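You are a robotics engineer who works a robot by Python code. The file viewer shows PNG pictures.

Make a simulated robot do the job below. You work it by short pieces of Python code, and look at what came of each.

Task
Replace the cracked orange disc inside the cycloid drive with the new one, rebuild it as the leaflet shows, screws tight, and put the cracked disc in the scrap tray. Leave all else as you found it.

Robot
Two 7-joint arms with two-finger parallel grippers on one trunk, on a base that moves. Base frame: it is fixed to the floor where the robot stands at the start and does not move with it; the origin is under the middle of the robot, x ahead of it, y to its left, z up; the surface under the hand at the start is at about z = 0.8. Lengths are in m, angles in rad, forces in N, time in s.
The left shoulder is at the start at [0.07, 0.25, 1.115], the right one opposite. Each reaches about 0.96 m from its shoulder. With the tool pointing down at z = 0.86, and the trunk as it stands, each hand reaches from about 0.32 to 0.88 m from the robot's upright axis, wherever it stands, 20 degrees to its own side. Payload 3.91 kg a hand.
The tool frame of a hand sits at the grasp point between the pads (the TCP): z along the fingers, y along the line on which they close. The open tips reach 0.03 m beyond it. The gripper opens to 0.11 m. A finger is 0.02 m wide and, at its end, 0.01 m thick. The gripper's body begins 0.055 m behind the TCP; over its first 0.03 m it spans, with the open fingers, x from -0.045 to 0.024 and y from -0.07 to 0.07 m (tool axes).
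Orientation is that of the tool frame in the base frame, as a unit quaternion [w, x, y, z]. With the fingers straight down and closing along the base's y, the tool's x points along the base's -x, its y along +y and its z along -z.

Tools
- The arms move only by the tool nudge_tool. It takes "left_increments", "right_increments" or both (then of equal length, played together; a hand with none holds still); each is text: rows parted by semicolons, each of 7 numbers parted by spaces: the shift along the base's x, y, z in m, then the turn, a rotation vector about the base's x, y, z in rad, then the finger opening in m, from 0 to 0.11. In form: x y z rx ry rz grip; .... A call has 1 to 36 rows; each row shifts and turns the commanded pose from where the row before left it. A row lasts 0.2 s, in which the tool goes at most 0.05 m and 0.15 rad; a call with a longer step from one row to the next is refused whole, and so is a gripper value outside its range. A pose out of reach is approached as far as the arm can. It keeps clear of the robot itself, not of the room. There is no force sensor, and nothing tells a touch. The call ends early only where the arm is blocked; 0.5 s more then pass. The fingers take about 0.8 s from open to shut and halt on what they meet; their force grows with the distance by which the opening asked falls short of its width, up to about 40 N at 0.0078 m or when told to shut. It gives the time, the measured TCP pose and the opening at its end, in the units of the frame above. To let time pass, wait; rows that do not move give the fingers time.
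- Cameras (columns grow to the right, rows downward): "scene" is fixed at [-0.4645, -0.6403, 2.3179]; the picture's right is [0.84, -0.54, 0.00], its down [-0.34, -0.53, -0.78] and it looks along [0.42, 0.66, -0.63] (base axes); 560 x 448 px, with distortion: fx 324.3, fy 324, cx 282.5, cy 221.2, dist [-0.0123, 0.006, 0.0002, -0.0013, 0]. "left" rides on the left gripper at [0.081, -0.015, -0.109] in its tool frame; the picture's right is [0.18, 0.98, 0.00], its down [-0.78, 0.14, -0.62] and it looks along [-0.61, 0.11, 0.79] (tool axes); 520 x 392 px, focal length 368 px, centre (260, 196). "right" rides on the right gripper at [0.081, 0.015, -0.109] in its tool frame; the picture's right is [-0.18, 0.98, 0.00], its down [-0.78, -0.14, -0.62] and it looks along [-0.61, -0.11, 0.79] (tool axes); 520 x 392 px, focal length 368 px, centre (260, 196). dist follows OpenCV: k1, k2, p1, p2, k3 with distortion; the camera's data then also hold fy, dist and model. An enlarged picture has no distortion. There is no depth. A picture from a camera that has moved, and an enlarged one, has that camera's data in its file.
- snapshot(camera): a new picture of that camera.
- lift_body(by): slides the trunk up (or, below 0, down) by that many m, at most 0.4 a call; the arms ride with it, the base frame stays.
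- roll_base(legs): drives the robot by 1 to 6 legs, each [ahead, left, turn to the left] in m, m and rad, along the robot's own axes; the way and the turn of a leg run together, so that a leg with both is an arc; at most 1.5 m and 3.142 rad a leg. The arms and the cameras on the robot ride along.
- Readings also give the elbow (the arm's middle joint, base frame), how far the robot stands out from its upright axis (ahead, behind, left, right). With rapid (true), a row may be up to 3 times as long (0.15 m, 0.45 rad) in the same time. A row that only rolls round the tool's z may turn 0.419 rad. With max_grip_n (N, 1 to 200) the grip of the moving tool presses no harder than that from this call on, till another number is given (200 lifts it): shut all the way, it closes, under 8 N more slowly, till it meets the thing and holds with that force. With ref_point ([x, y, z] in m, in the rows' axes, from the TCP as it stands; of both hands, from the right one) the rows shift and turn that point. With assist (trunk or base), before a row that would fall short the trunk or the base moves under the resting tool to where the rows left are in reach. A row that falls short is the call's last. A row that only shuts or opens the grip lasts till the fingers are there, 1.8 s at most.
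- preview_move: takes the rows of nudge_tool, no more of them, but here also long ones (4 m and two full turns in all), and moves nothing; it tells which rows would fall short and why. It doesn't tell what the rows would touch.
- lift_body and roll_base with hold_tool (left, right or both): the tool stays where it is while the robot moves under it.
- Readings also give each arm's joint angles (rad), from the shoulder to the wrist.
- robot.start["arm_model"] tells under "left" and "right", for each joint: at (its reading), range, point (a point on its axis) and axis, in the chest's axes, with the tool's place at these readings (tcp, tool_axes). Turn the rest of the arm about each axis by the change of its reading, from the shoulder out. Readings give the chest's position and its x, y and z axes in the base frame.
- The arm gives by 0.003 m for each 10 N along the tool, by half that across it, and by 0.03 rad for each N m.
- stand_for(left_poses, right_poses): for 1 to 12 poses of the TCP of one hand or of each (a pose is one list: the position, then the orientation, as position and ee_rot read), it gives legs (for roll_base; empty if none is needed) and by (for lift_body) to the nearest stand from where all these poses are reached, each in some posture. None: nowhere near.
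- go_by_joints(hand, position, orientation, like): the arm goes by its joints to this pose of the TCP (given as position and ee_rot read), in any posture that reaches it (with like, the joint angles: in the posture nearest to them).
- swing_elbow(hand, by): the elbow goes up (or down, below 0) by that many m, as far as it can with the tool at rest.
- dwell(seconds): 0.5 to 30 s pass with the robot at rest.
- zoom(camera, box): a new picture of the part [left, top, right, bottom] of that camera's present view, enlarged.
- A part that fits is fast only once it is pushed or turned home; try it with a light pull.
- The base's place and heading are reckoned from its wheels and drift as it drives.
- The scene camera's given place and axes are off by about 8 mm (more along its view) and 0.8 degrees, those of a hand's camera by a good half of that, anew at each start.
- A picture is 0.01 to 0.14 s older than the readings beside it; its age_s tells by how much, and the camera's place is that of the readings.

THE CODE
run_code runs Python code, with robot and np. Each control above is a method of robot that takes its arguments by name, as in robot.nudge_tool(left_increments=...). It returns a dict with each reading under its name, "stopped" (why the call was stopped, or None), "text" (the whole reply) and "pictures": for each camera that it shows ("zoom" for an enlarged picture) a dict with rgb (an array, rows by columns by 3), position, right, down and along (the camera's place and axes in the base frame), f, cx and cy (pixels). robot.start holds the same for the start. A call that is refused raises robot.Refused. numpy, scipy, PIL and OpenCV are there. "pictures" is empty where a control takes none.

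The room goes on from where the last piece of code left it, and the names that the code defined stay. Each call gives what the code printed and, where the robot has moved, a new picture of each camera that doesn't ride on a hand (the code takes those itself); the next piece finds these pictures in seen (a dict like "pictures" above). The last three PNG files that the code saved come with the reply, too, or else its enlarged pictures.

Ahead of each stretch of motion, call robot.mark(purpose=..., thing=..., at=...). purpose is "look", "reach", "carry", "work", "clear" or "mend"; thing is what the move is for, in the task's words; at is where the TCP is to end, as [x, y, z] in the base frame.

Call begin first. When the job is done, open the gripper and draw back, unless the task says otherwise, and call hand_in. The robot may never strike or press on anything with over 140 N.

Request:
begin()

```text
The code runs in /workdir/runs/start0.
t: 0.0
left_position: [0.515, 0.1995, 1.0736]
left_ee_rot: [0.0, -0.001, 1.0, 0.0]
left_opening: 0.1098
left_joint angles: [1.508, 0.738, -1.072, 1.943, 1.696, -2.011, 1.22]
left_elbow: [0.3769, 0.507, 1.1036]
right_position: [0.4517, -0.2189, 1.0714]
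right_ee_rot: [-0.002, 0.001, 1.0, 0.0]
right_opening: 0.11
right_joint angles: [1.487, 0.843, -1.019, 2.14, -1.344, 2.011, -1.81]
right_elbow: [0.3504, -0.536, 1.1022]
trunk travel left (down, up): [-0.55, 0.39]
robot x, y, heading: [0.0014, 0.0001, -0.001]
stands out: [0.566, 0.29, 0.587, 0.619]
chest position: [0.0043, -0.0003, 1.1142]
chest axes: [[1.0, 0.0, -0.0038], [0.0, 1.0, 0.0001], [0.0038, -0.0001, 1.0]]
at 0 s; pictures: scene
```

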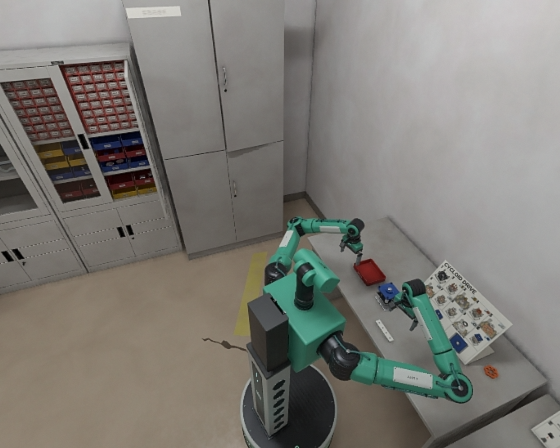

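```python
from PIL import Image
import numpy as np
print({k:(v if k not in('pictures','text') else None) for k,v in robot.start.items()})
def save(p,name,scale=1):
    im=Image.fromarray(p['rgb'])
    if scale!=1: im=im.resize((int(im.width*scale),int(im.height*scale)),Image.LANCZOS)
    im.save(name)
z=robot.zoom(camera='scene',box=[340,240,520,390])
print(z['text'])
print({k:v for k,v in z['pictures']['zoom'].items() if k!='rgb'}, z['pictures']['zoom']['rgb'].shape)
save(z['pictures']['zoom'],'a.png',1.6)
l=robot.snapshot(camera='left'); r=robot.snapshot(camera='right')
save(l['pictures']['left'],'l.png',1.6); save(r['pictures']['right'],'r.png',1.6)
```

```text
{'stopped': None, 'text': None, 't': 0.0, 'left_position': [0.515, 0.1995, 1.0736], 'left_ee_rot': [0.0, -0.001, 1.0, 0.0], 'left_opening': 0.1098, 'left_joint angles': [1.508, 0.738, -1.072, 1.943, 1.696, -2.011, 1.22], 'left_elbow': [0.3769, 0.507, 1.1036], 'right_position': [0.4517, -0.2189, 1.0714], 'right_ee_rot': [-0.002, 0.001, 1.0, 0.0], 'right_opening': 0.11, 'right_joint angles': [1.487, 0.843, -1.019, 2.14, -1.344, 2.011, -1.81], 'right_elbow': [0.3504, -0.536, 1.1022], 'trunk travel left (down, up)': [-0.55, 0.39], 'robot x, y, heading': [0.0014, 0.0001, -0.001], 'stands out': [0.566, 0.29, 0.587, 0.619], 'chest position': [0.0043, -0.0003, 1.1142], 'chest axes': [[1.0, 0.0, -0.0038], [0.0, 1.0, 0.0001], [0.0038, -0.0001, 1.0]], 'pictures': None, 'arm_model': {'left': {'at': [1.50762, 0.73793, -1.07216, 1.9429, 1.69681, -2.01097, 1.22068], 'range': [[-1.15192, 2.96706], [-0.40143, 2.56563], [-2.56563, 2.56563], [0.03491, 2.51327], [-2.86234, 2.86234], [-2.00713, 2.00713], [-3.00197, 3.00197]], 'point': [[0.0658, 0.1745, 0.0006], [0.0658, 0.2501, 0.0006], [0.1544, 0.3309, -0.0047], [0.3736, 0.5062,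 -0.0082], [0.4282, 0.4134, 0.0449], [0.5056, 0.1996, 0.1526], [0.506, 0.1996, 0.0976]], 'axis': [[0.0, -1.0, 0.0001], [0.0594, 0.0001, 0.9982], [-0.7385, -0.6728, 0.0441], [0.269, -0.3539, -0.8957], [-0.3075, 0.8498, -0.4281], [-0.9393, -0.343, -0.0062], [-0.0066, 0.0, 1.0]], 'slides': [False, False, False, False, False, False, False], 'tcp': [0.5068, 0.1996, -0.0374], 'tool_axes': [[-1.0, 0.0001, -0.0066], [0.0001, 1.0, 0.0], [0.0066, 0.0, -1.0]]}, 'right': {'at': [1.48789, 0.84317, -1.0184, 2.13977, -1.34303, 2.0101, -1.80991], 'range': [[-1.15192, 2.96706], [-0.40143, 2.56563], [-2.56563, 2.56563], [0.03491, 2.51327], [-2.86234, 2.86234], [-2.00713, 2.00713], [-3.00197, 3.00197]], 'point': [[0.0658, -0.1743, 0.0006], [0.0658, -0.2499, 0.0006], [0.1454, -0.3395, -0.0057], [0.3445, -0.5372, -0.0109], [0.388, -0.4396, 0.0438], [0.4413, -0.2184, 0.1511], [0.4416, -0.2184, 0.0961]], 'axis': [[0.0, -1.0, 0.0001], [-0.0791, -0.0001, -0.9969], [0.663, -0.7467, -0.0525], [-0.3233, -0.3489, 0.8796], [0.2116, 0.8794, 0.4265], [-0.9715, 0.2369, -0.0065], [0.0066, -0.0003, -1.0]], 'slides': [False, False, False, False, False, False, False], 'tcp': [0.4425, -0.2184, -0.0389], 'tool_axes': [[-1.0, 0.0001, -0.0066], [0.0001, 1.0, -0.0003], [0.0066, -0.0003, -1.0]]}}}
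2.94 times; it has an f, cx and cy of its own
{'position': array([-0.4645, -0.6403,  2.3179]), 'right': array([ 0.8405, -0.5419,  0.    ]), 'down': array([-0.3396, -0.5267, -0.7793]), 'along': array([ 0.4223,  0.655 , -0.6266]), 'f': 954.1, 'cx': -157.2, 'cy': -55.4, 'age_s': 0.048} (445, 560, 3)
at 0 s; pictures: a.png, l.png, r.png
```

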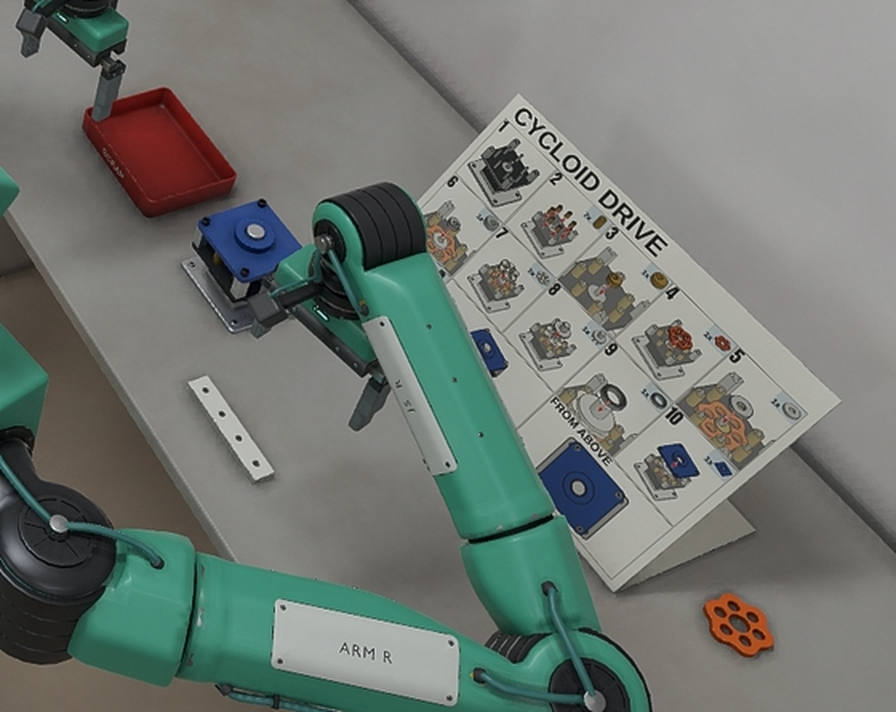

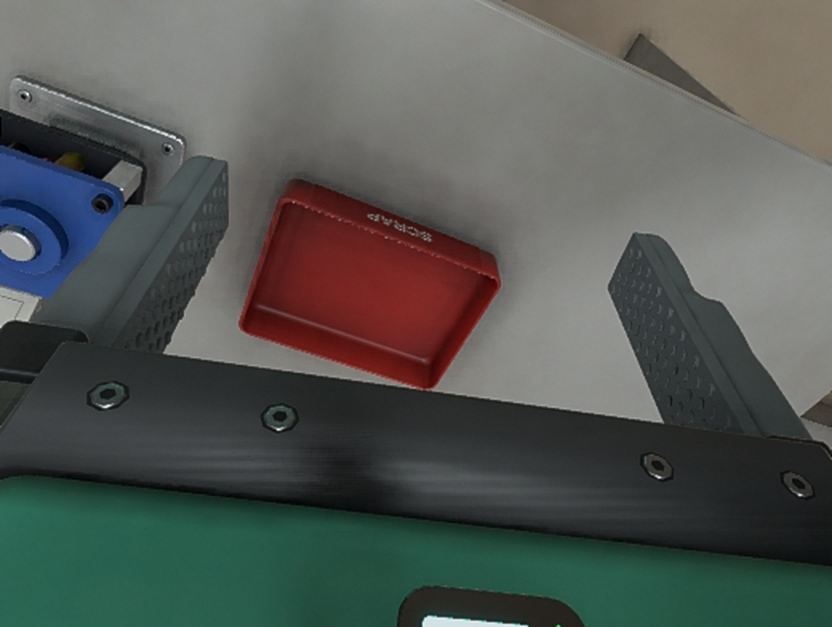

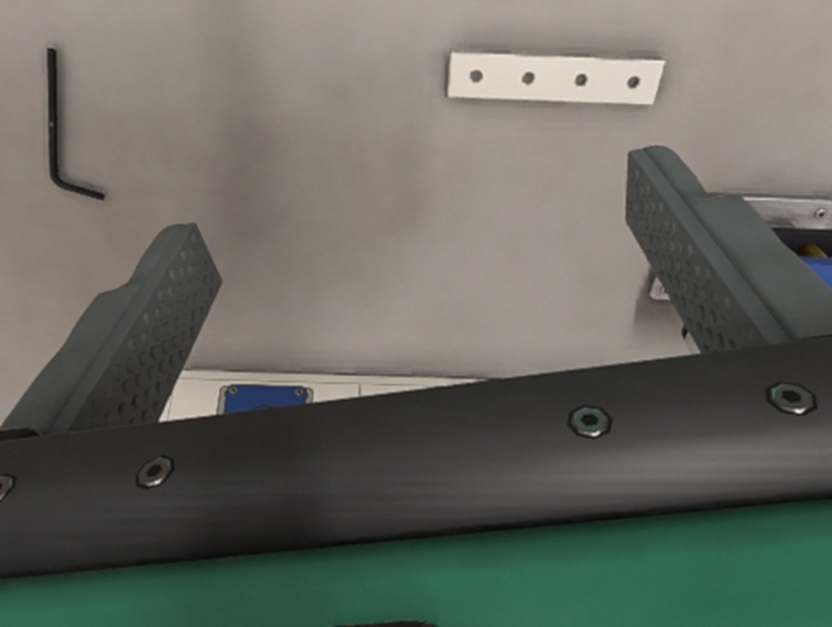

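```python
def zoom(cam,box,name,scale=1.6):
    z=robot.zoom(camera=cam,box=[int(round(b)) for b in box])
    p=z['pictures']['zoom']
    save(p,name,scale)
    return p
p1=zoom('scene',[420,255,490,311],'a.png',2)
p2=zoom('scene',[450,285,520,341],'b.png',2)
p3=zoom('scene',[430,315,500,371],'c.png',2)
```

```text
at 0 s; pictures: a.png, b.png, c.png
```

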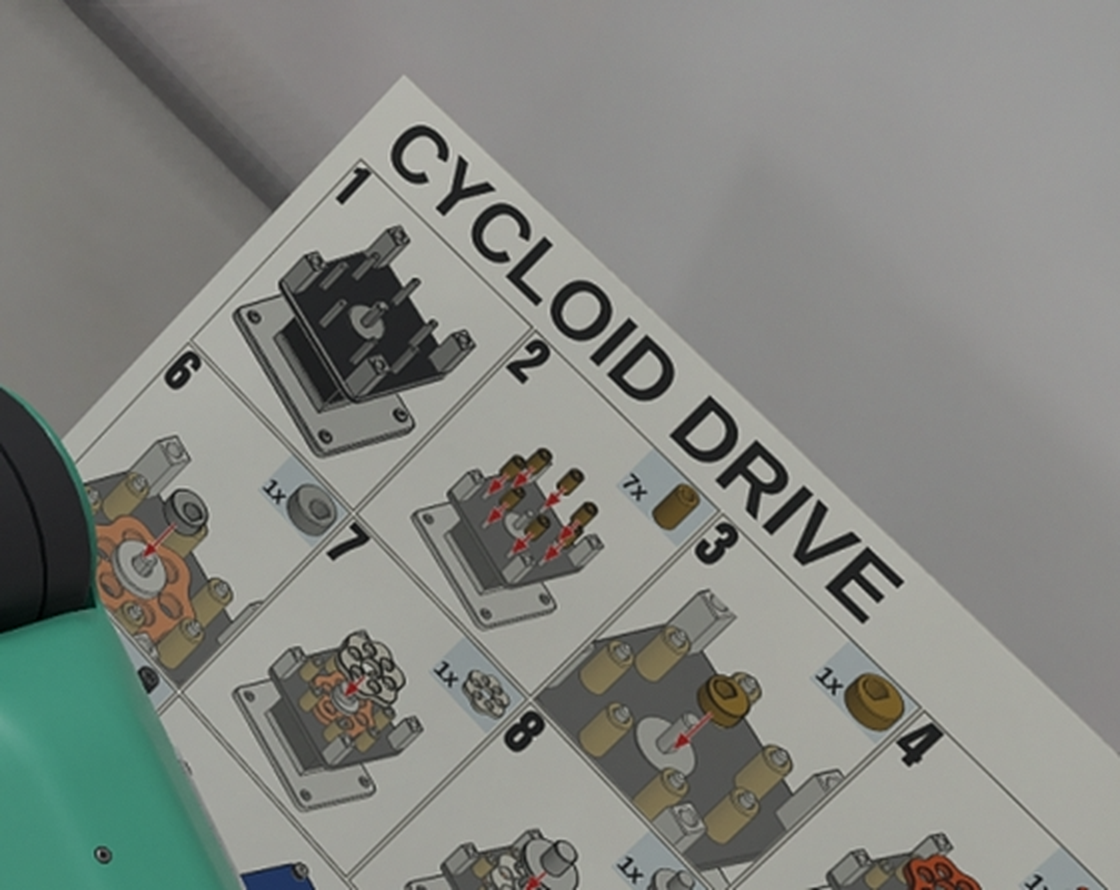

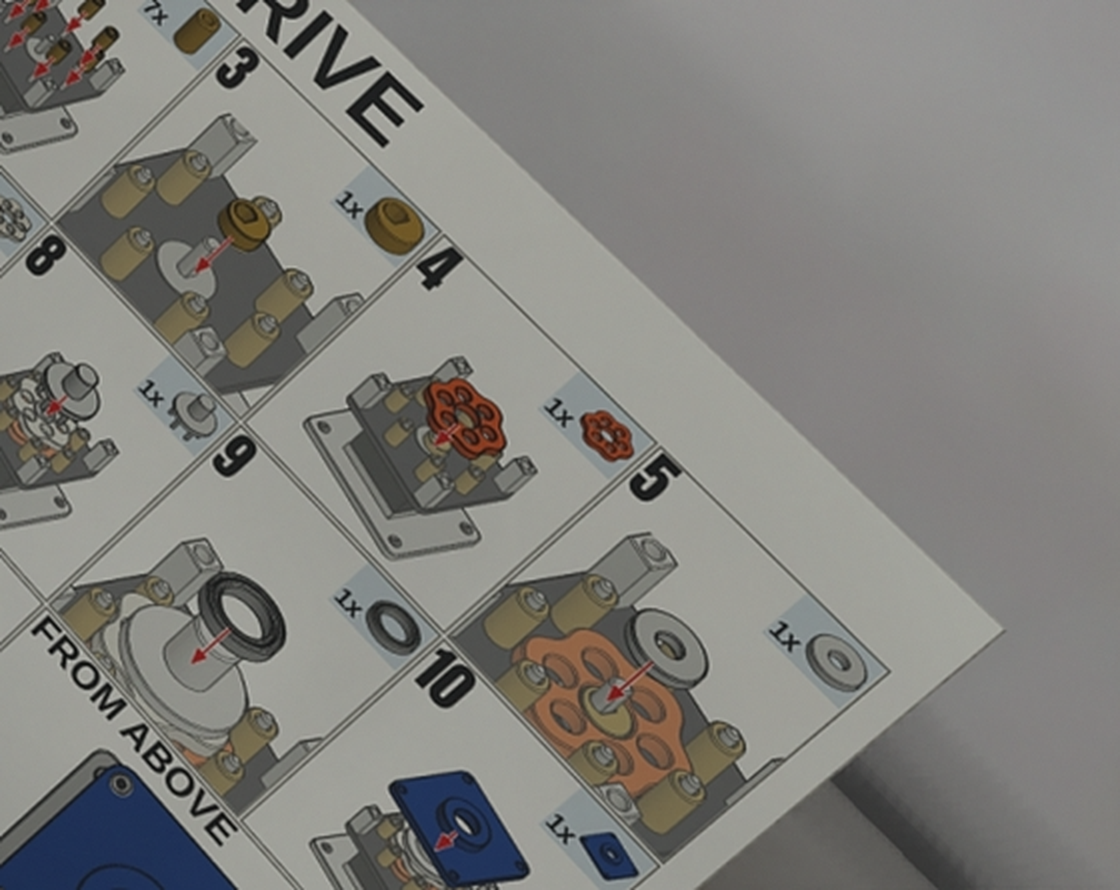

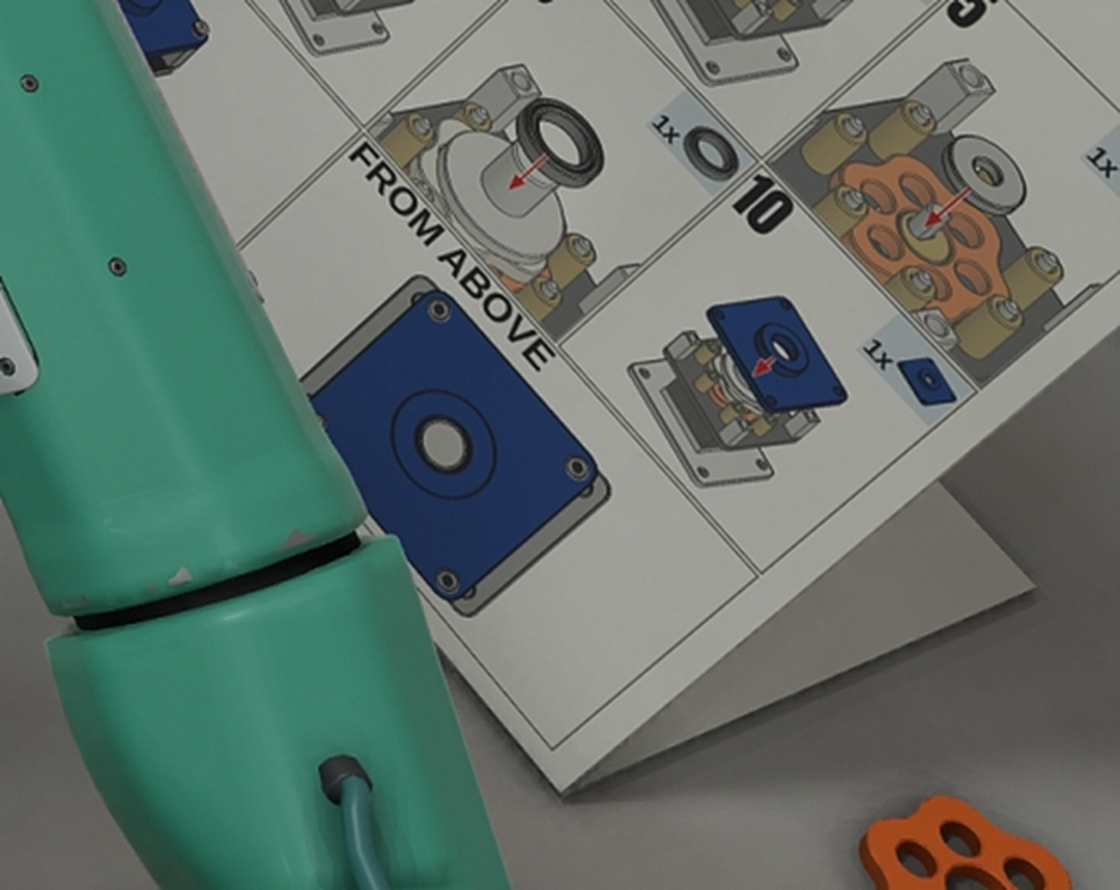

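```python
p1=zoom('scene',[368,272,416,312],'a.png',2)
p2=zoom('scene',[440,340,540,420],'b.png',2)
p3=zoom('scene',[330,200,560,400],'c.png',2)
```

```text
at 0 s; pictures: a.png, b.png, c.png
```

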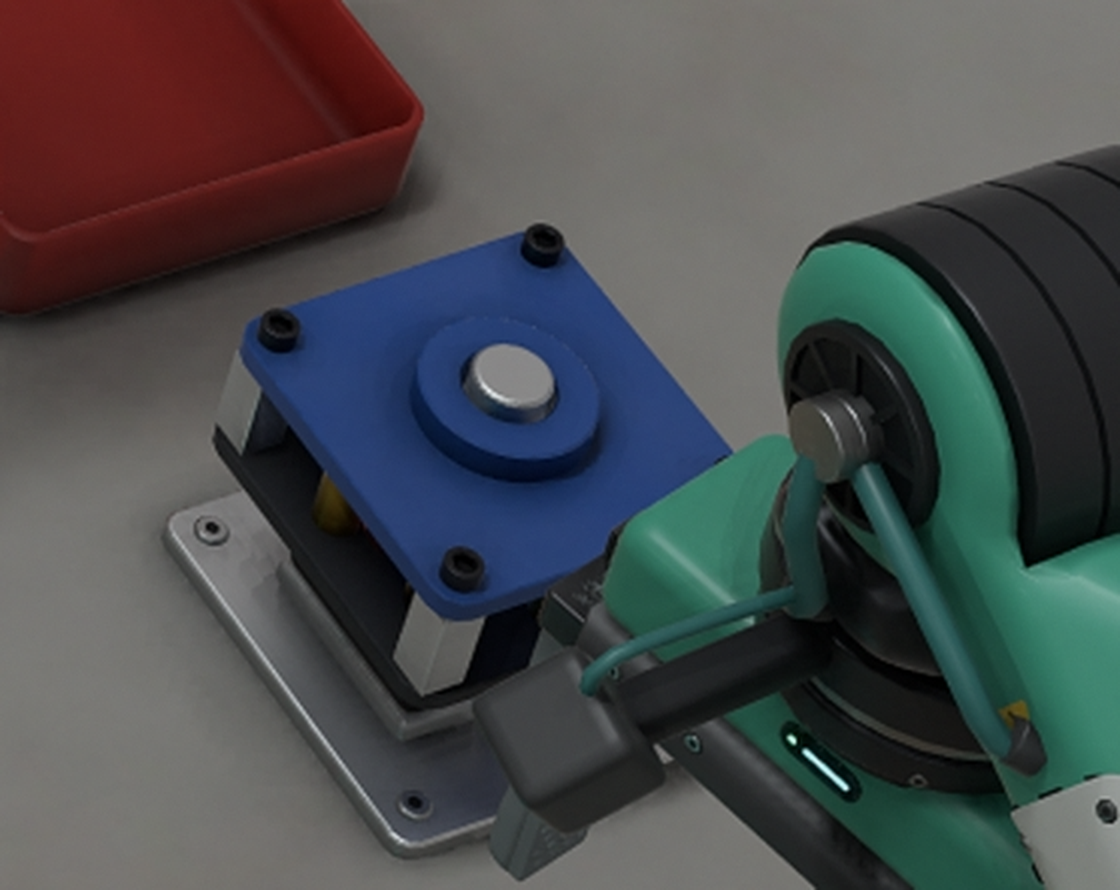

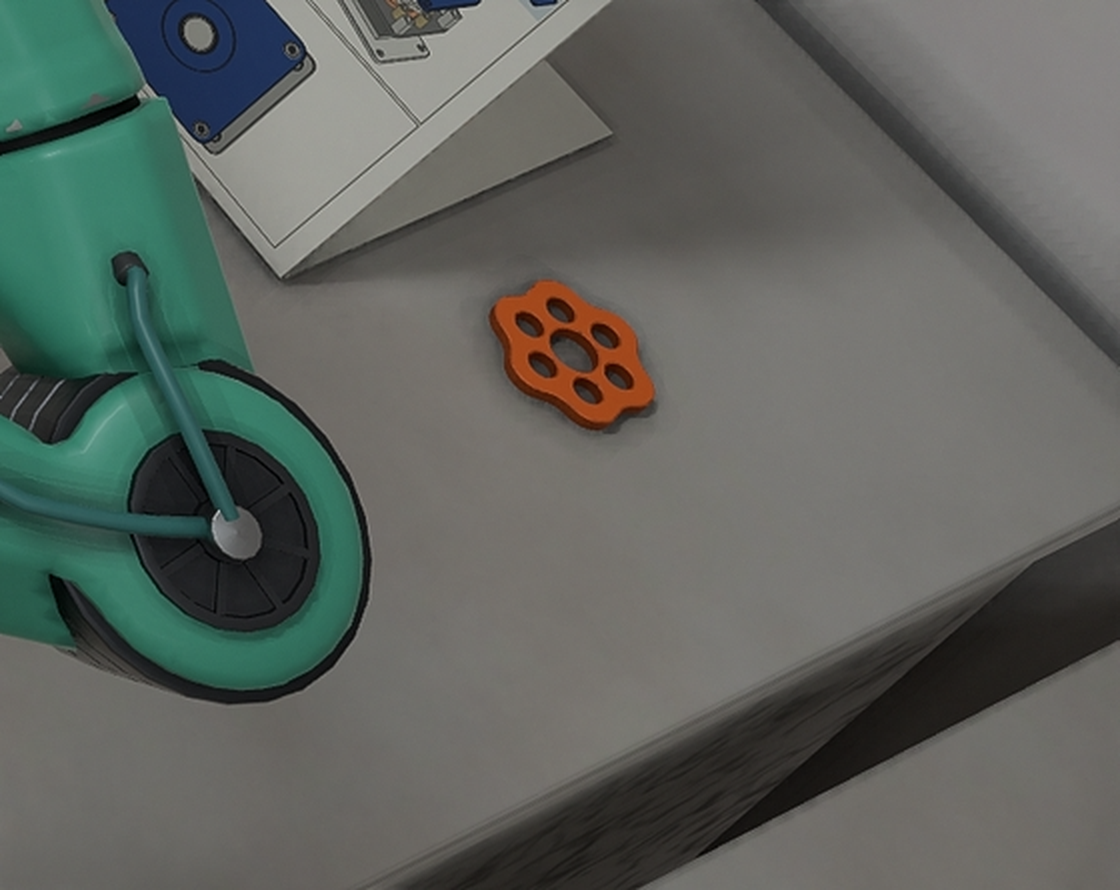

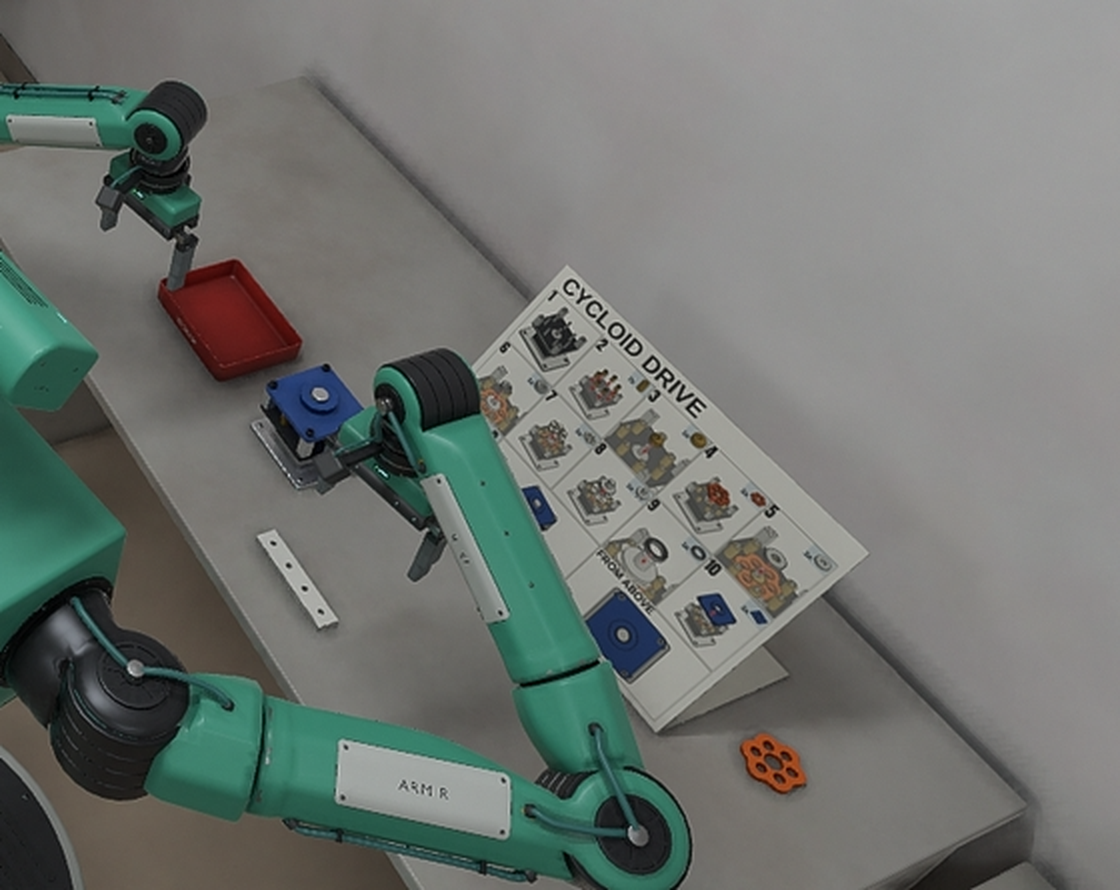

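```python
pl=zoom('left',[0,30,140,200],'a.png',2)
pr=zoom('right',[0,10,130,140],'b.png',2)
pr2=zoom('right',[270,10,430,90],'c.png',2)
for p in (pl,pr,pr2): print({k:v for k,v in p.items() if k!='rgb'},p['rgb'].shape)
```

```text
{'position': array([0.4346, 0.1854, 1.1815]), 'right': array([-1.784e-01,  9.839e-01,  7.000e-04]), 'down': array([0.7761, 0.1404, 0.6148]), 'along': array([ 0.6048,  0.1102, -0.7888]), 'f': 847.5, 'cx': 599.5, 'cy': 382.8, 'age_s': 0.042} (392, 520, 3)
{'position': array([ 0.3712, -0.2057,  1.1821]), 'right': array([ 0.1773,  0.9842, -0.0013]), 'down': array([ 0.776 , -0.1389,  0.6153]), 'along': array([ 0.6054, -0.11  , -0.7883]), 'f': 1108.3, 'cx': 784.0, 'cy': 560.9, 'age_s': 0.035} (392, 520, 3)
{'position': array([ 0.3712, -0.2057,  1.1821]), 'right': array([ 0.1773,  0.9842, -0.0013]), 'down': array([ 0.776 , -0.1389,  0.6153]), 'along': array([ 0.6054, -0.11  , -0.7883]), 'f': 1194.5, 'cx': -32.5, 'cy': 637.0, 'age_s': 0.035} (392, 520, 3)
at 0 s; pictures: a.png, b.png, c.png
```

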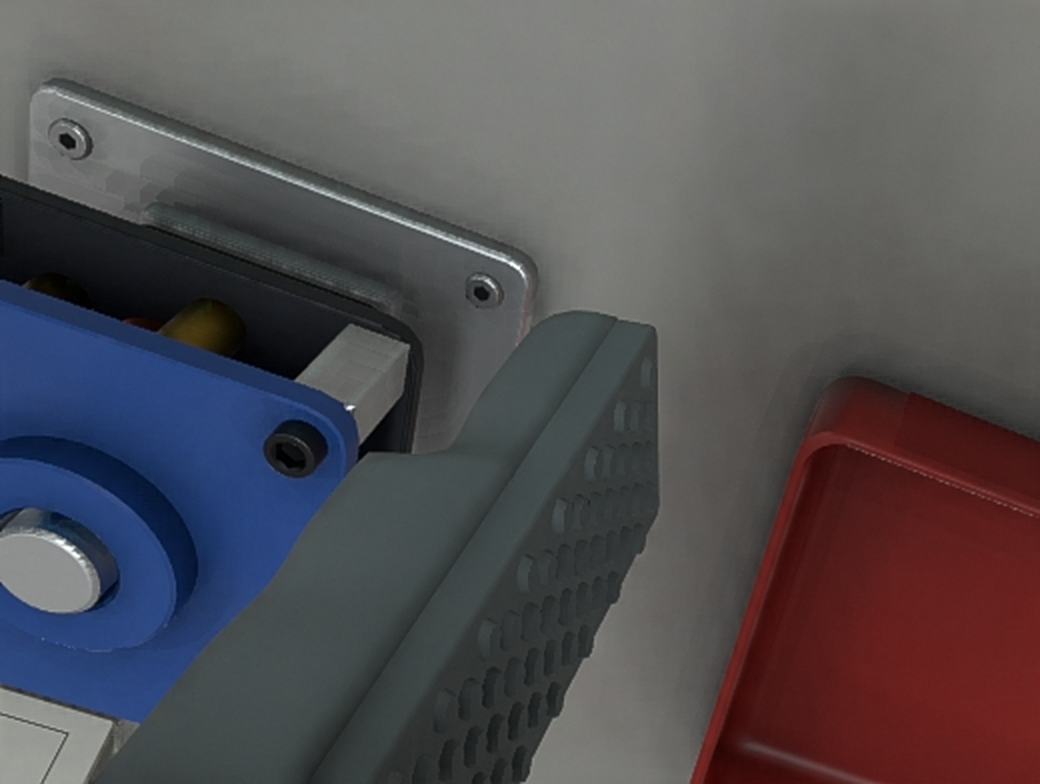

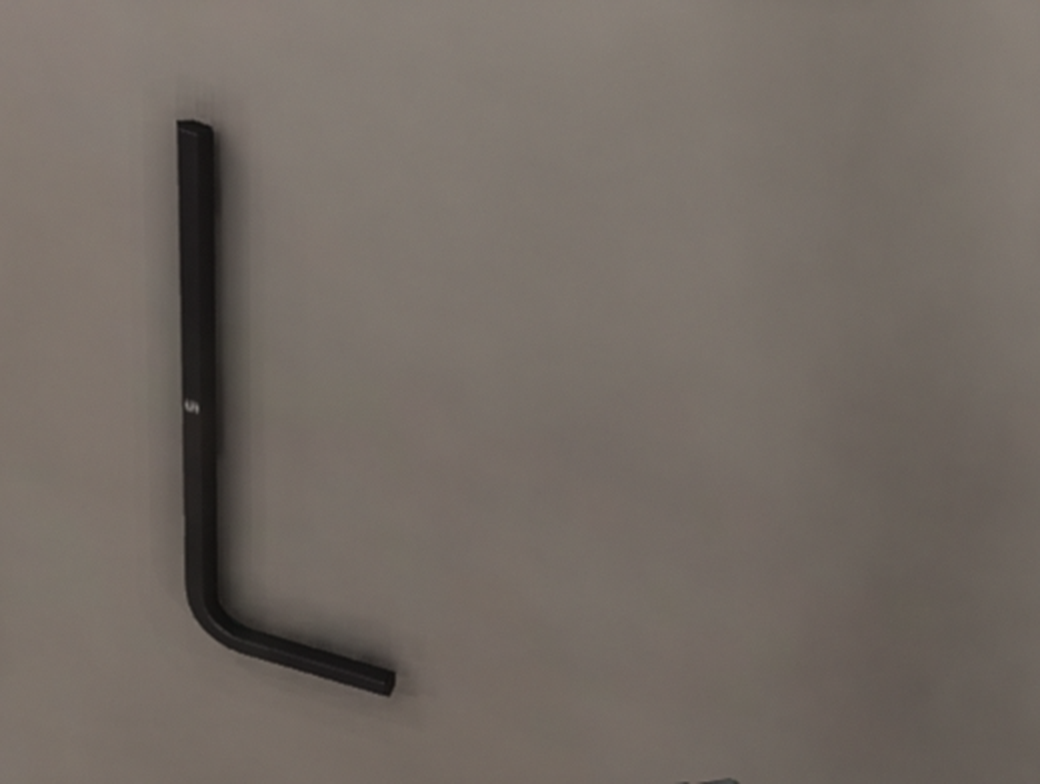

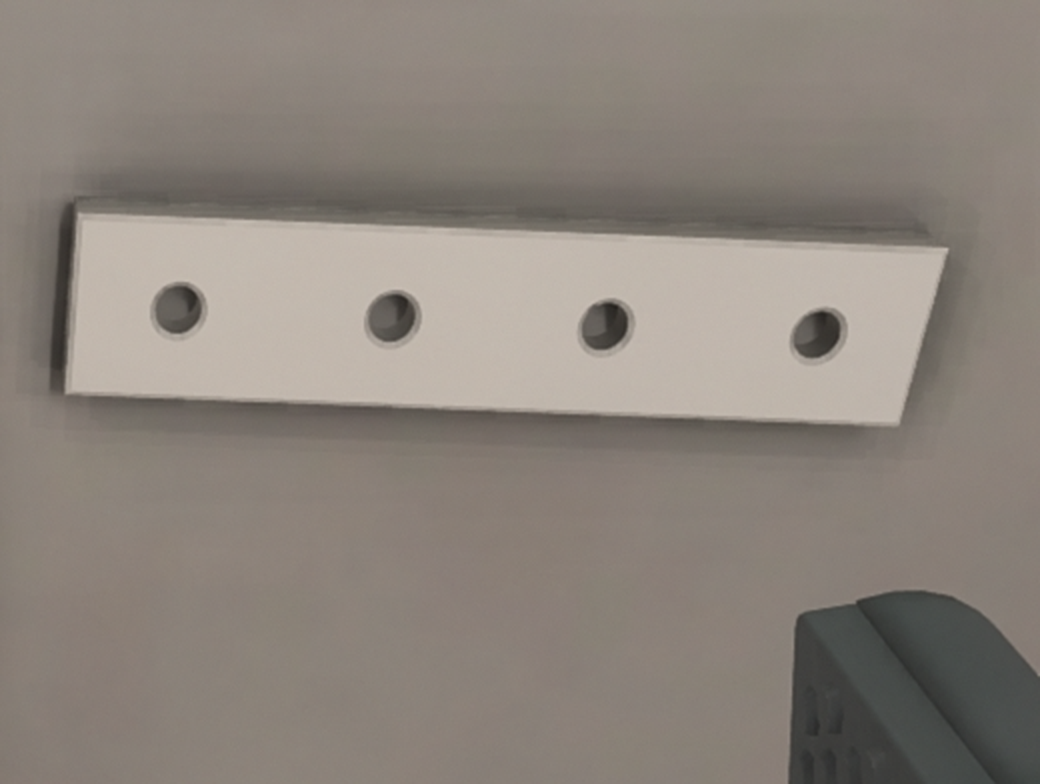

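```python
import time, cv2, pickle
from scipy.spatial.transform import Rotation as Rot
from scipy.optimize import least_squares
np.set_printoptions(precision=4,suppress=True,linewidth=160)
def ray(p,u,v):
    d=p['along']+p['right']*(u-p['cx'])/p['f']+p['down']*(v-p['cy'])/p['f']
    return np.array(p['position']),d/np.linalg.norm(d)
def onz(p,u,v,z):
    o,d=ray(p,u,v); return o+d*(z-o[2])/d[2]
def proj(p,X):
    d=np.asarray(X)-p['position']
    w=d@p['along']
    return np.stack([p['cx']+p['f']*(d@p['right'])/w,p['cy']+p['f']*(d@p['down'])/w],-1)
def tri(rays):
    A=np.zeros((3,3));b=np.zeros(3)
    for o,d in rays:
        M=np.eye(3)-np.outer(d,d);A+=M;b+=M@o
    X=np.linalg.solve(A,b)
    return X,[np.linalg.norm(np.cross(X-o,d)) for o,d in rays]
print('screw NL',tri([ray(p1,280/2,328/2),ray(pl,289/2,455/2)]))
print('shaft',tri([ray(p1,513/2,375/2),ray(pl,45/2,568/2)]))
print('bolt NL',tri([ray(p1,211/2,527/2),ray(pl,482/2,293/2)]))
print('bolt NR',tri([ray(p1,414/2,803/2),ray(pl,68/2,140/2)]))
for z in (0.8,):
    print('key',[onz(pr,u/2,v/2,z+0.0025) for u,v in[(195,125),(203,625),(393,683)]])
    print('rack',[onz(pr2,u/2,v/2,z+0.012) for u,v in[(179,310),(392,319),(606,327),(819,335)]])
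    print('disc',onz(p2,574/2,352/2,z+0.008),onz(p2,490/2,315/2,z+0.008),onz(p2,655/2,392/2,z+0.008))
    print('leaflet',onz(p3,657/2,732/2,z),onz(p3,788/2,678/2,z))
    print('table',onz(p3,305/2,77/2,z),onz(p3,1026/2,805/2,z),onz(p3,100/2,410/2,z),onz(p3,390/2,860/2,z))
print(l.keys()); print(l['text'])
```

```text
screw NL (array([0.6105, 0.0497, 0.9122]), [np.float64(0.007875066067178514), np.float64(0.007875066067178292)])
shaft (array([0.6417, 0.0043, 0.9173]), [np.float64(0.009614955391911699), np.float64(0.009614955391911754)])
bolt NL (array([0.6132, 0.0553, 0.8282]), [np.float64(0.007398653204381514), np.float64(0.007398653204381557)])
bolt NR (array([ 0.5975, -0.0304,  0.8219]), [np.float64(0.007706936372034847), np.float64(0.007706936372034824)])
key [array([ 0.4235, -0.4401,  0.8025]), array([ 0.5034, -0.4867,  0.8025]), array([ 0.5205, -0.4579,  0.8025])]
rack [array([ 0.482 , -0.1891,  0.812 ]), array([ 0.4889, -0.1578,  0.812 ]), array([ 0.4958, -0.1263,  0.812 ]), array([ 0.5026, -0.0948,  0.812 ])]
disc [ 0.7687 -0.5531  0.808 ] [ 0.7539 -0.5244  0.808 ] [ 0.781  -0.5814  0.808 ]
leaflet [ 0.7014 -0.4644  0.8   ] [ 0.8819 -0.5067  0.8   ]
table [1.2488 0.5575 0.8   ] [ 0.9542 -0.7207  0.8   ] [0.4809 0.2002 0.8   ] [ 0.3513 -0.3977  0.8   ]
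dict_keys(['stopped', 'text', 'taken', 'pictures'])
taken
at 0 s; pictures: none, as the robot has not moved
```

```python
from PIL import ImageDraw
def q2R(q): return Rot.from_quat([q[1],q[2],q[3],q[0]]).as_matrix()
def R2q(R):
    x,y,z,w=Rot.from_matrix(R).as_quat(); return [w,x,y,z]
ST=dict(robot.start)
def pose(h,st=None):
    st=st or ST
    return np.array(st[h+'_position']),q2R(st[h+'_ee_rot'])
for h,s in(('left',l),('right',r)):
    p=s['pictures'][h]; P,R=pose(h)
    print(h,R.T@(p['position']-P),R.T@p['right'],R.T@p['down'],R.T@p['along'],p['f'],p['cx'],p['cy'])
    print(p['position'].tolist(),p['right'].tolist())
def overlay(p,pts,name,scale=2,labels=None,lines=None):
    im=Image.fromarray(p['rgb']).resize((int(p['rgb'].shape[1]*scale),int(p['rgb'].shape[0]*scale)),Image.LANCZOS)
    d=ImageDraw.Draw(im)
    for i,X in enumerate(pts):
        u,v=proj(p,X)*scale
        d.ellipse([u-3,v-3,u+3,v+3],outline=(255,0,255))
        if labels: d.text((u+4,v),str(labels[i]),fill=(255,255,0))
    for L in (lines or []):
        uv=proj(p,np.array(L))*scale
        d.line([tuple(a) for a in uv],fill=(0,255,255),width=1)
    if name: im.save(name)
    return im
ims=[]
FT={}
for h,boxes in(('left',[[90,80,177,145],[360,135,447,200]]),('right',[[70,125,157,190],[370,80,457,145]])):
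    P,R=pose(h)
    row=[]
    for i,b in enumerate(boxes):
        p=robot.zoom(camera=h,box=b)['pictures']['zoom']; FT[h,i]=p
        pts=[P+R@np.array([sx*0.01,sy*0.055,0.03]) for sx in(-1,1) for sy in(-1,1)]
        row.append(np.array(overlay(p,pts,None,1.5)))
    Image.fromarray(np.hstack(row)).save(h+'.png')
```

```text
left [ 0.0804 -0.0139 -0.1079] [ 0.1764  0.9843 -0.0007] [-0.7764  0.1388 -0.6148] [-0.605   0.109   0.7888] 367.5 260.0 196.0
[0.4346, 0.1854, 1.1815] [-0.1784, 0.9839, 0.0007]
right [ 0.081   0.013  -0.1104] [-0.1753  0.9846  0.0006] [-0.7738 -0.1374 -0.6184] [-0.6088 -0.1088  0.7859] 367.5 260.0 196.0
[0.3712, -0.2057, 1.1821] [0.1773, 0.9842, -0.0013]
at 0 s; pictures: left.png, right.png
```

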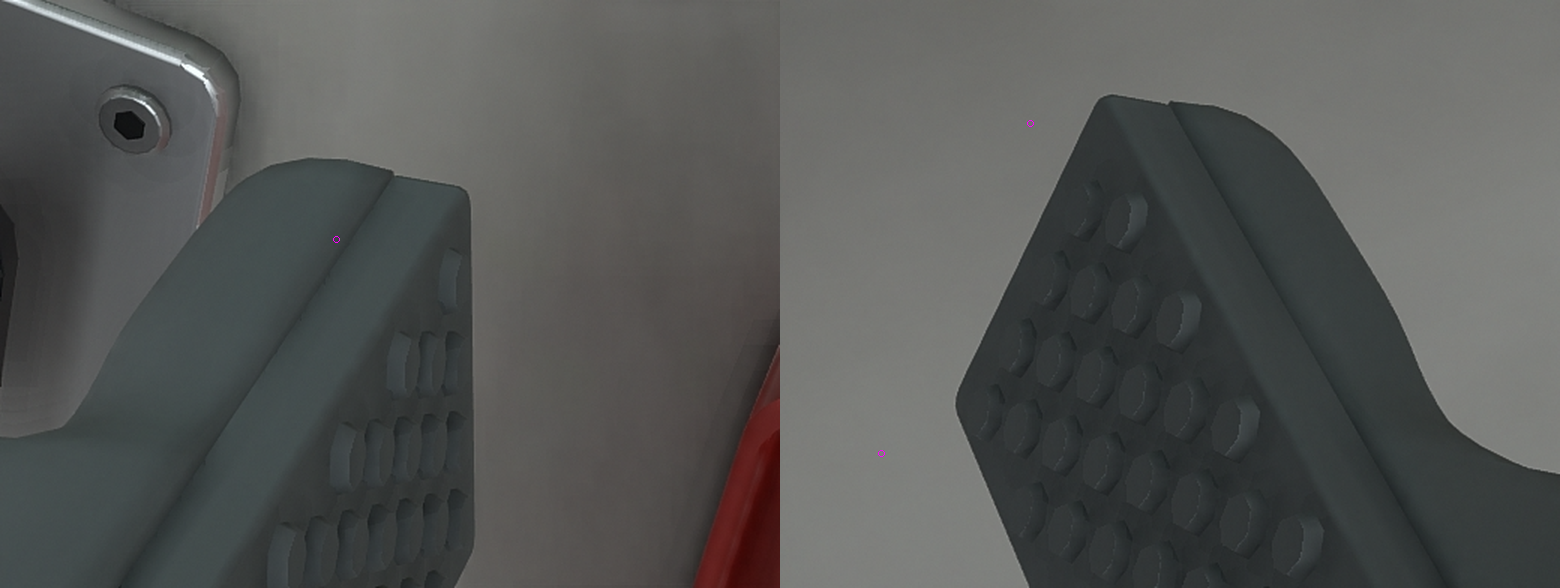

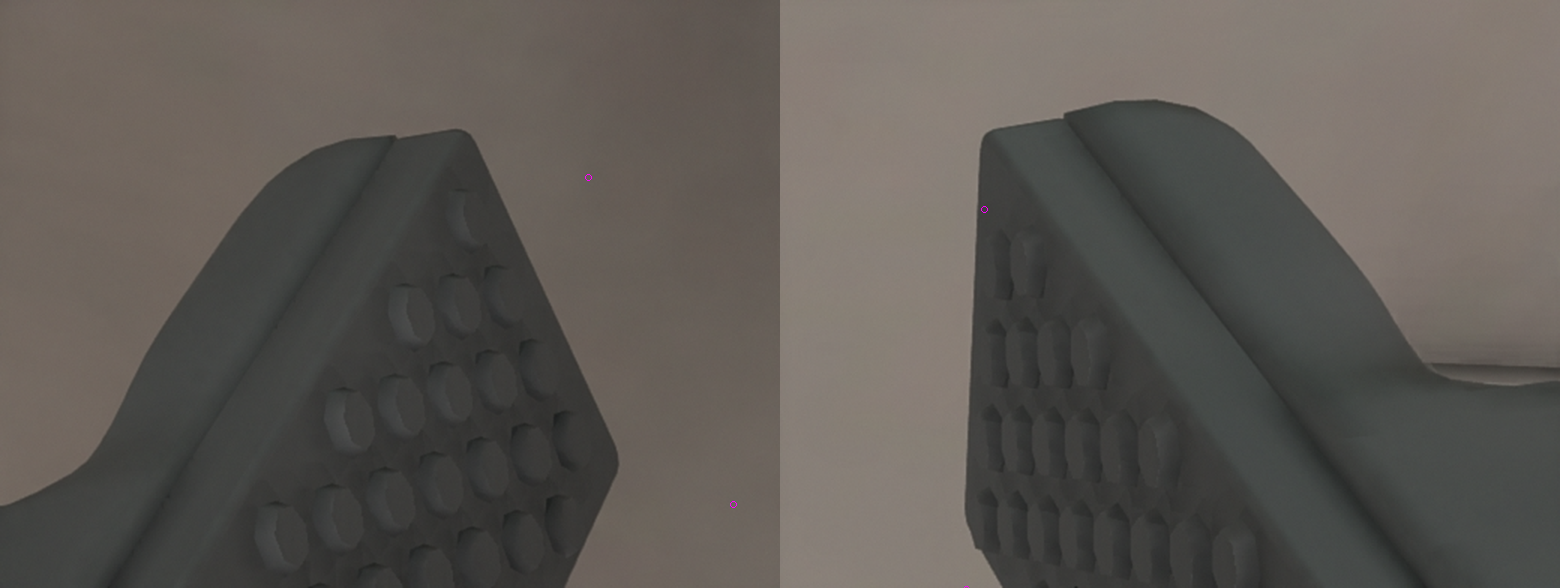

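```python
VIEWS={}
def mosaic(cam,S=4):
    W,H=520,392
    base=robot.snapshot(camera=cam)['pictures'][cam]
    out=np.zeros((H*S,W*S,3),np.uint8)
    bw,bh=W/S,H/S
    for j in range(S):
        for i in range(S):
            box=[i*bw,j*bh,(i+1)*bw,(j+1)*bh]
            p=robot.zoom(camera=cam,box=box)['pictures']['zoom']
            if i==1 and j==1: info=(p['f'],p['cx'],p['cy'],p['rgb'].shape)
            out[j*H:(j+1)*H,i*W:(i+1)*W]=p['rgb']
    m=dict(base); m['rgb']=out; m['f']=info[0]; m['cx']=info[1]+W; m['cy']=info[2]+H; m['info']=info; m['cam']=cam
    return m
t0=time.time()
m=mosaic('left'); print(time.time()-t0,m['info'],m['f'],m['cx'],m['cy'])
m['st']=dict(ST); VIEWS['L0']=m
m=mosaic('right'); m['st']=dict(ST); VIEWS['R0']=m
print(m['info'],m['position'])
save(VIEWS['L0'],'a.png',0.6); save(VIEWS['R0'],'b.png',0.6)
```

```text
5.6004486083984375 (1470.1, 520.0, 392.0, (392, 520, 3)) 1470.1 1040.0 784.0
(1470.1, 520.0, 392.0, (392, 520, 3)) [ 0.3712 -0.2057  1.1821]
at 0 s; pictures: a.png, b.png
```

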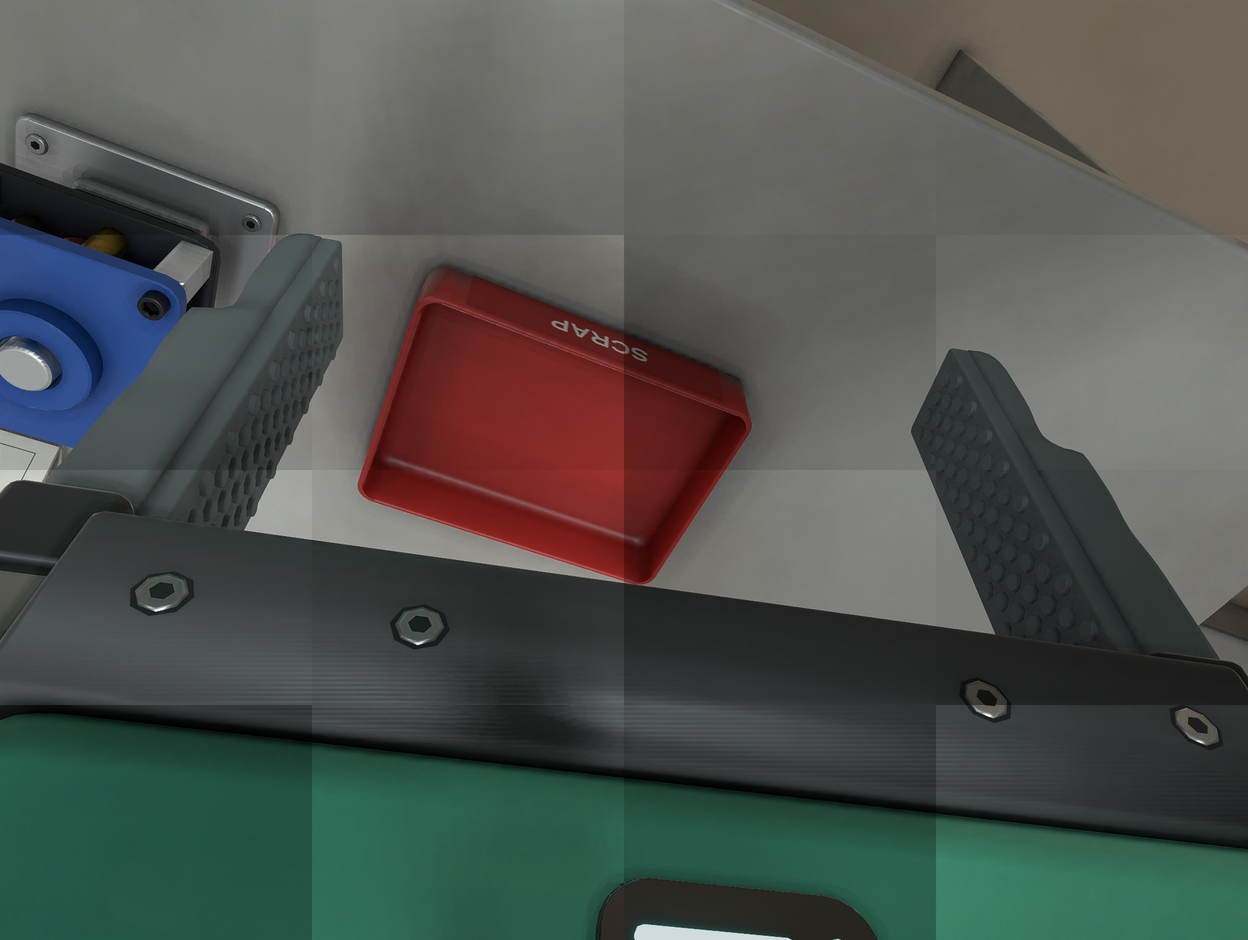

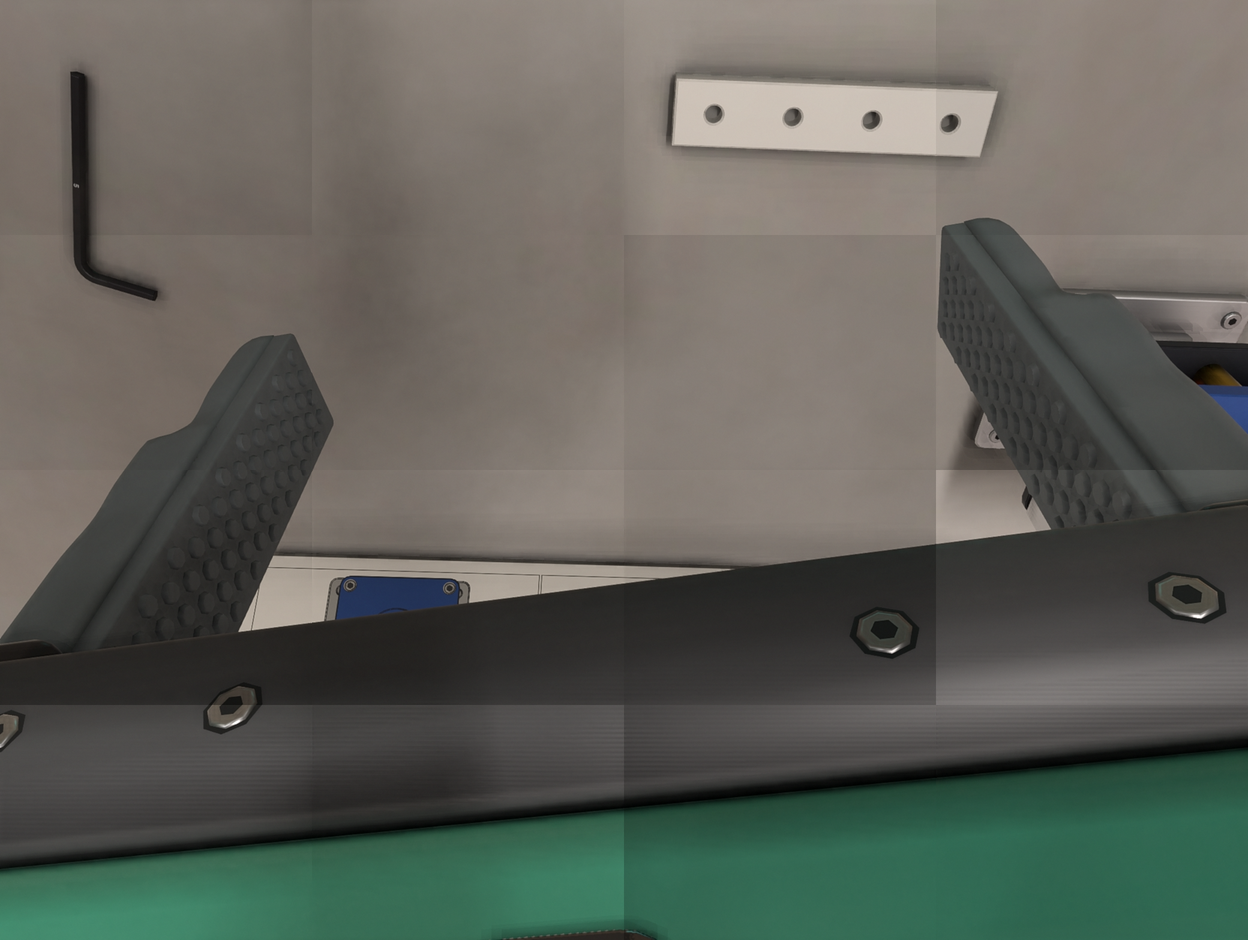

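```python
def camR(p):
    M=np.stack([p['right'],p['down'],p['along']],1)
    U,_,Vt=np.linalg.svd(M); return U@Vt
# nominal mounts
def nominal(h):
    s=1 if h=='right' else -1
    t=np.array([0.081,0.015*s,-0.109])
    a=np.array([-0.607,-0.109*s,0.7875]); a/=np.linalg.norm(a)
    rt=np.array([-0.176*s,0.9844,0]); rt-=a*(rt@a); rt/=np.linalg.norm(rt)
    return t,np.stack([rt,np.cross(a,rt),a],1)
MOUNT={h:nominal(h) for h in('left','right')}
def pix2n(p,u,v): return np.array([(u-p['cx'])/p['f'],(v-p['cy'])/p['f']])
FOBS={'left':[((.01,-.055,.03),pix2n(FT['left',0],470/1.5,187/1.5)),((-.01,-.055,.03),pix2n(FT['left',0],474/1.5,560/1.5)),
              ((.01,.055,.03),pix2n(FT['left',1],324/1.5,92/1.5)),((-.01,.055,.03),pix2n(FT['left',1],173/1.5,405/1.5))],
      'right':[((.01,-.055,.03),pix2n(FT['right',0],468/1.5,126/1.5)),((-.01,-.055,.03),pix2n(FT['right',0],622/1.5,465/1.5)),
              ((.01,.055,.03),pix2n(FT['right',1],202/1.5,130/1.5)),((-.01,.055,.03),pix2n(FT['right',1],184/1.5,520/1.5))]}
for h in('left','right'):
    t0_,R0=nominal(h)
    def res(x):
        t=t0_+x[:3];R=R0@Rot.from_rotvec(x[3:]).as_matrix()
        o=[]
        for X,n in FOBS[h]:
            c=R.T@(np.array(X)-t); o+=list((c[:2]/c[2]-n)/0.0015)
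        return np.r_[o,x[:3]/0.004,x[3:]/0.006]
    s=least_squares(res,np.zeros(6)); print(h,s.x,s.fun)
    MOUNT[h]=(t0_+s.x[:3],R0@Rot.from_rotvec(s.x[3:]).as_matrix())
def tcp_from_cam(m):
    t,Rn=nominal(m['cam']); Rc=camR(m); R=Rc@Rn.T
    return m['position']-R@t,R
def cal(m,PR=None):
    P,R=PR if PR is not None else m.get('PR') or tcp_from_cam(m)
    t,Rm=MOUNT[m['cam']]; Rc=R@Rm
    o=dict(m); o['position']=P+R@t; o['right'],o['down'],o['along']=Rc.T
    return o
L0=cal(VIEWS['L0']);R0_=cal(VIEWS['R0'])
print(tcp_from_cam(VIEWS['L0']),tcp_from_cam(VIEWS['R0']))
print(tri([ray(L0,36/.6,145/.6),ray(R0_,1231/.6,320/.6)]))
AM=robot.start['arm_model']
def fk(h,q,chestP,chestA):
    a=AM[h]; T=np.eye(4)
    for i in range(7):
        ax=np.array(a['axis'][i]);ax=ax/np.linalg.norm(ax);pt=np.array(a['point'][i])
        Rj=Rot.from_rotvec(ax*(q[i]-a['at'][i])).as_matrix()
        M=np.eye(4);M[:3,:3]=Rj;M[:3,3]=pt-Rj@pt; T=T@M
    P=T[:3,:3]@a['tcp']+T[:3,3]; R=T[:3,:3]@np.array(a['tool_axes']).T
    C=np.array(chestA).T
    return np.array(chestP)+C@P, C@R
for h in('left','right'): print(fk(h,ST[h+'_joint angles'],ST['chest position'],ST['chest axes']))
```

```text
left [-0.001  -0.0034 -0.0029 -0.0021 -0.0001 -0.0089] [-0.0192 -0.1978  0.1239  0.7786  0.2645 -1.3882 -0.4534  0.9193 -0.2516 -0.8572 -0.7151 -0.3421 -0.0215 -1.4827]
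right [-0.0064 -0.0004  0.004  -0.0037  0.0023  0.0016] [-0.4715 -0.8273  1.1013  0.707  -0.1817 -1.3786 -0.3426  1.7072 -1.5938 -0.1076  0.9899 -0.6085  0.3883  0.2697]
(array([0.5153, 0.2006, 1.0723]), array([[-1.    , -0.0022, -0.0023],
       [-0.0022,  1.    , -0.0001],
       [ 0.0023, -0.0001, -1.    ]])) (array([ 0.452 , -0.2208,  1.073 ]), array([[-1.    ,  0.001 , -0.0017],
       [ 0.001 ,  1.    , -0.0006],
       [ 0.0017, -0.0006, -1.    ]]))
(array([ 0.5769, -0.0041,  0.8737]), [np.float64(0.004448688503428465), np.float64(0.0044486885034286106)])
(array([0.5111, 0.1994, 1.0751]), array([[-1.    ,  0.0004,  0.004 ],
       [ 0.0004,  1.    ,  0.0003],
       [-0.004 ,  0.0003, -1.    ]]))
(array([ 0.4466, -0.2188,  1.0731]), array([[-1.    ,  0.    ,  0.0022],
       [ 0.    ,  1.    , -0.0017],
       [-0.0022, -0.0017, -1.    ]]))
at 0 s; pictures: none, as the robot has not moved
```

```python
def fitfing():
    def res(x):
        o=[]
        for k,h in enumerate(('left','right')):
            t0_,R0=nominal(h); y=x[6*k:6*k+6]
            t=t0_+y[:3];R=R0@Rot.from_rotvec(y[3:]).as_matrix()
            for X,n in FOBS[h]:
                X=np.array(X); X[0]*=x[12]
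                c=R.T@(X-t); o+=list((c[:2]/c[2]-n)/0.001)
            o+=list(y[:3]/0.004)+list(y[3:]/0.006)
        return np.array(o)
    s=least_squares(res,np.r_[np.zeros(12),1]); print(s.x,s.fun)
    for k,h in enumerate(('left','right')):
        t0_,R0=nominal(h); y=s.x[6*k:6*k+6]
        MOUNT[h]=(t0_+y[:3],R0@Rot.from_rotvec(y[3:]).as_matrix())
fitfing()
L0=cal(VIEWS['L0']);R0_=cal(VIEWS['R0'])
print(tri([ray(L0,250/.6,223/.6),ray(R0_,1231/.6,320/.6)]))
for z in (0.79,0.8,0.81):
    print(z,'key',[onz(R0_,u/.6,v/.6,z+0.0025) for u,v in[(78,73),(82,272),(157,295)]])
    print('rack',[onz(R0_,u/.6,v/.6,z+0.012) for u,v in[(714,113),(950,123)]])
```

```text
[-0.0015 -0.0037 -0.0029  0.0005  0.0018 -0.009  -0.0068 -0.0005  0.0039 -0.0011  0.0022  0.0015  0.97  ] [-0.075   0.9628 -0.1331 -0.6841 -0.0261 -0.5031  0.2155  0.1853 -0.3802 -0.9219 -0.7341  0.0781  0.301  -1.496  -0.3338  0.2165  0.543  -0.3548 -0.0726
 -0.5208 -0.0849  0.7055 -1.7058 -0.1214  0.9722 -0.1804  0.3715  0.2468]
(array([0.625 , 0.0429, 0.8029]), [np.float64(0.0033543531717353994), np.float64(0.003354353171735532)])
0.79 key [array([ 0.4315, -0.4428,  0.7925]), array([ 0.5126, -0.4896,  0.7925]), array([ 0.5299, -0.4608,  0.7925])]
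rack [array([ 0.4907, -0.1883,  0.802 ]), array([ 0.512 , -0.0926,  0.802 ])]
0.8 key [array([ 0.4301, -0.4367,  0.8025]), array([ 0.5091, -0.4823,  0.8025]), array([ 0.526 , -0.4542,  0.8025])]
rack [array([ 0.4877, -0.1888,  0.812 ]), array([ 0.5084, -0.0956,  0.812 ])]
0.81 key [array([ 0.4287, -0.4305,  0.8125]), array([ 0.5056, -0.4749,  0.8125]), array([ 0.5221, -0.4476,  0.8125])]
rack [array([ 0.4847, -0.1893,  0.822 ]), array([ 0.5049, -0.0986,  0.822 ])]
at 0 s; pictures: none, as the robot has not moved
```

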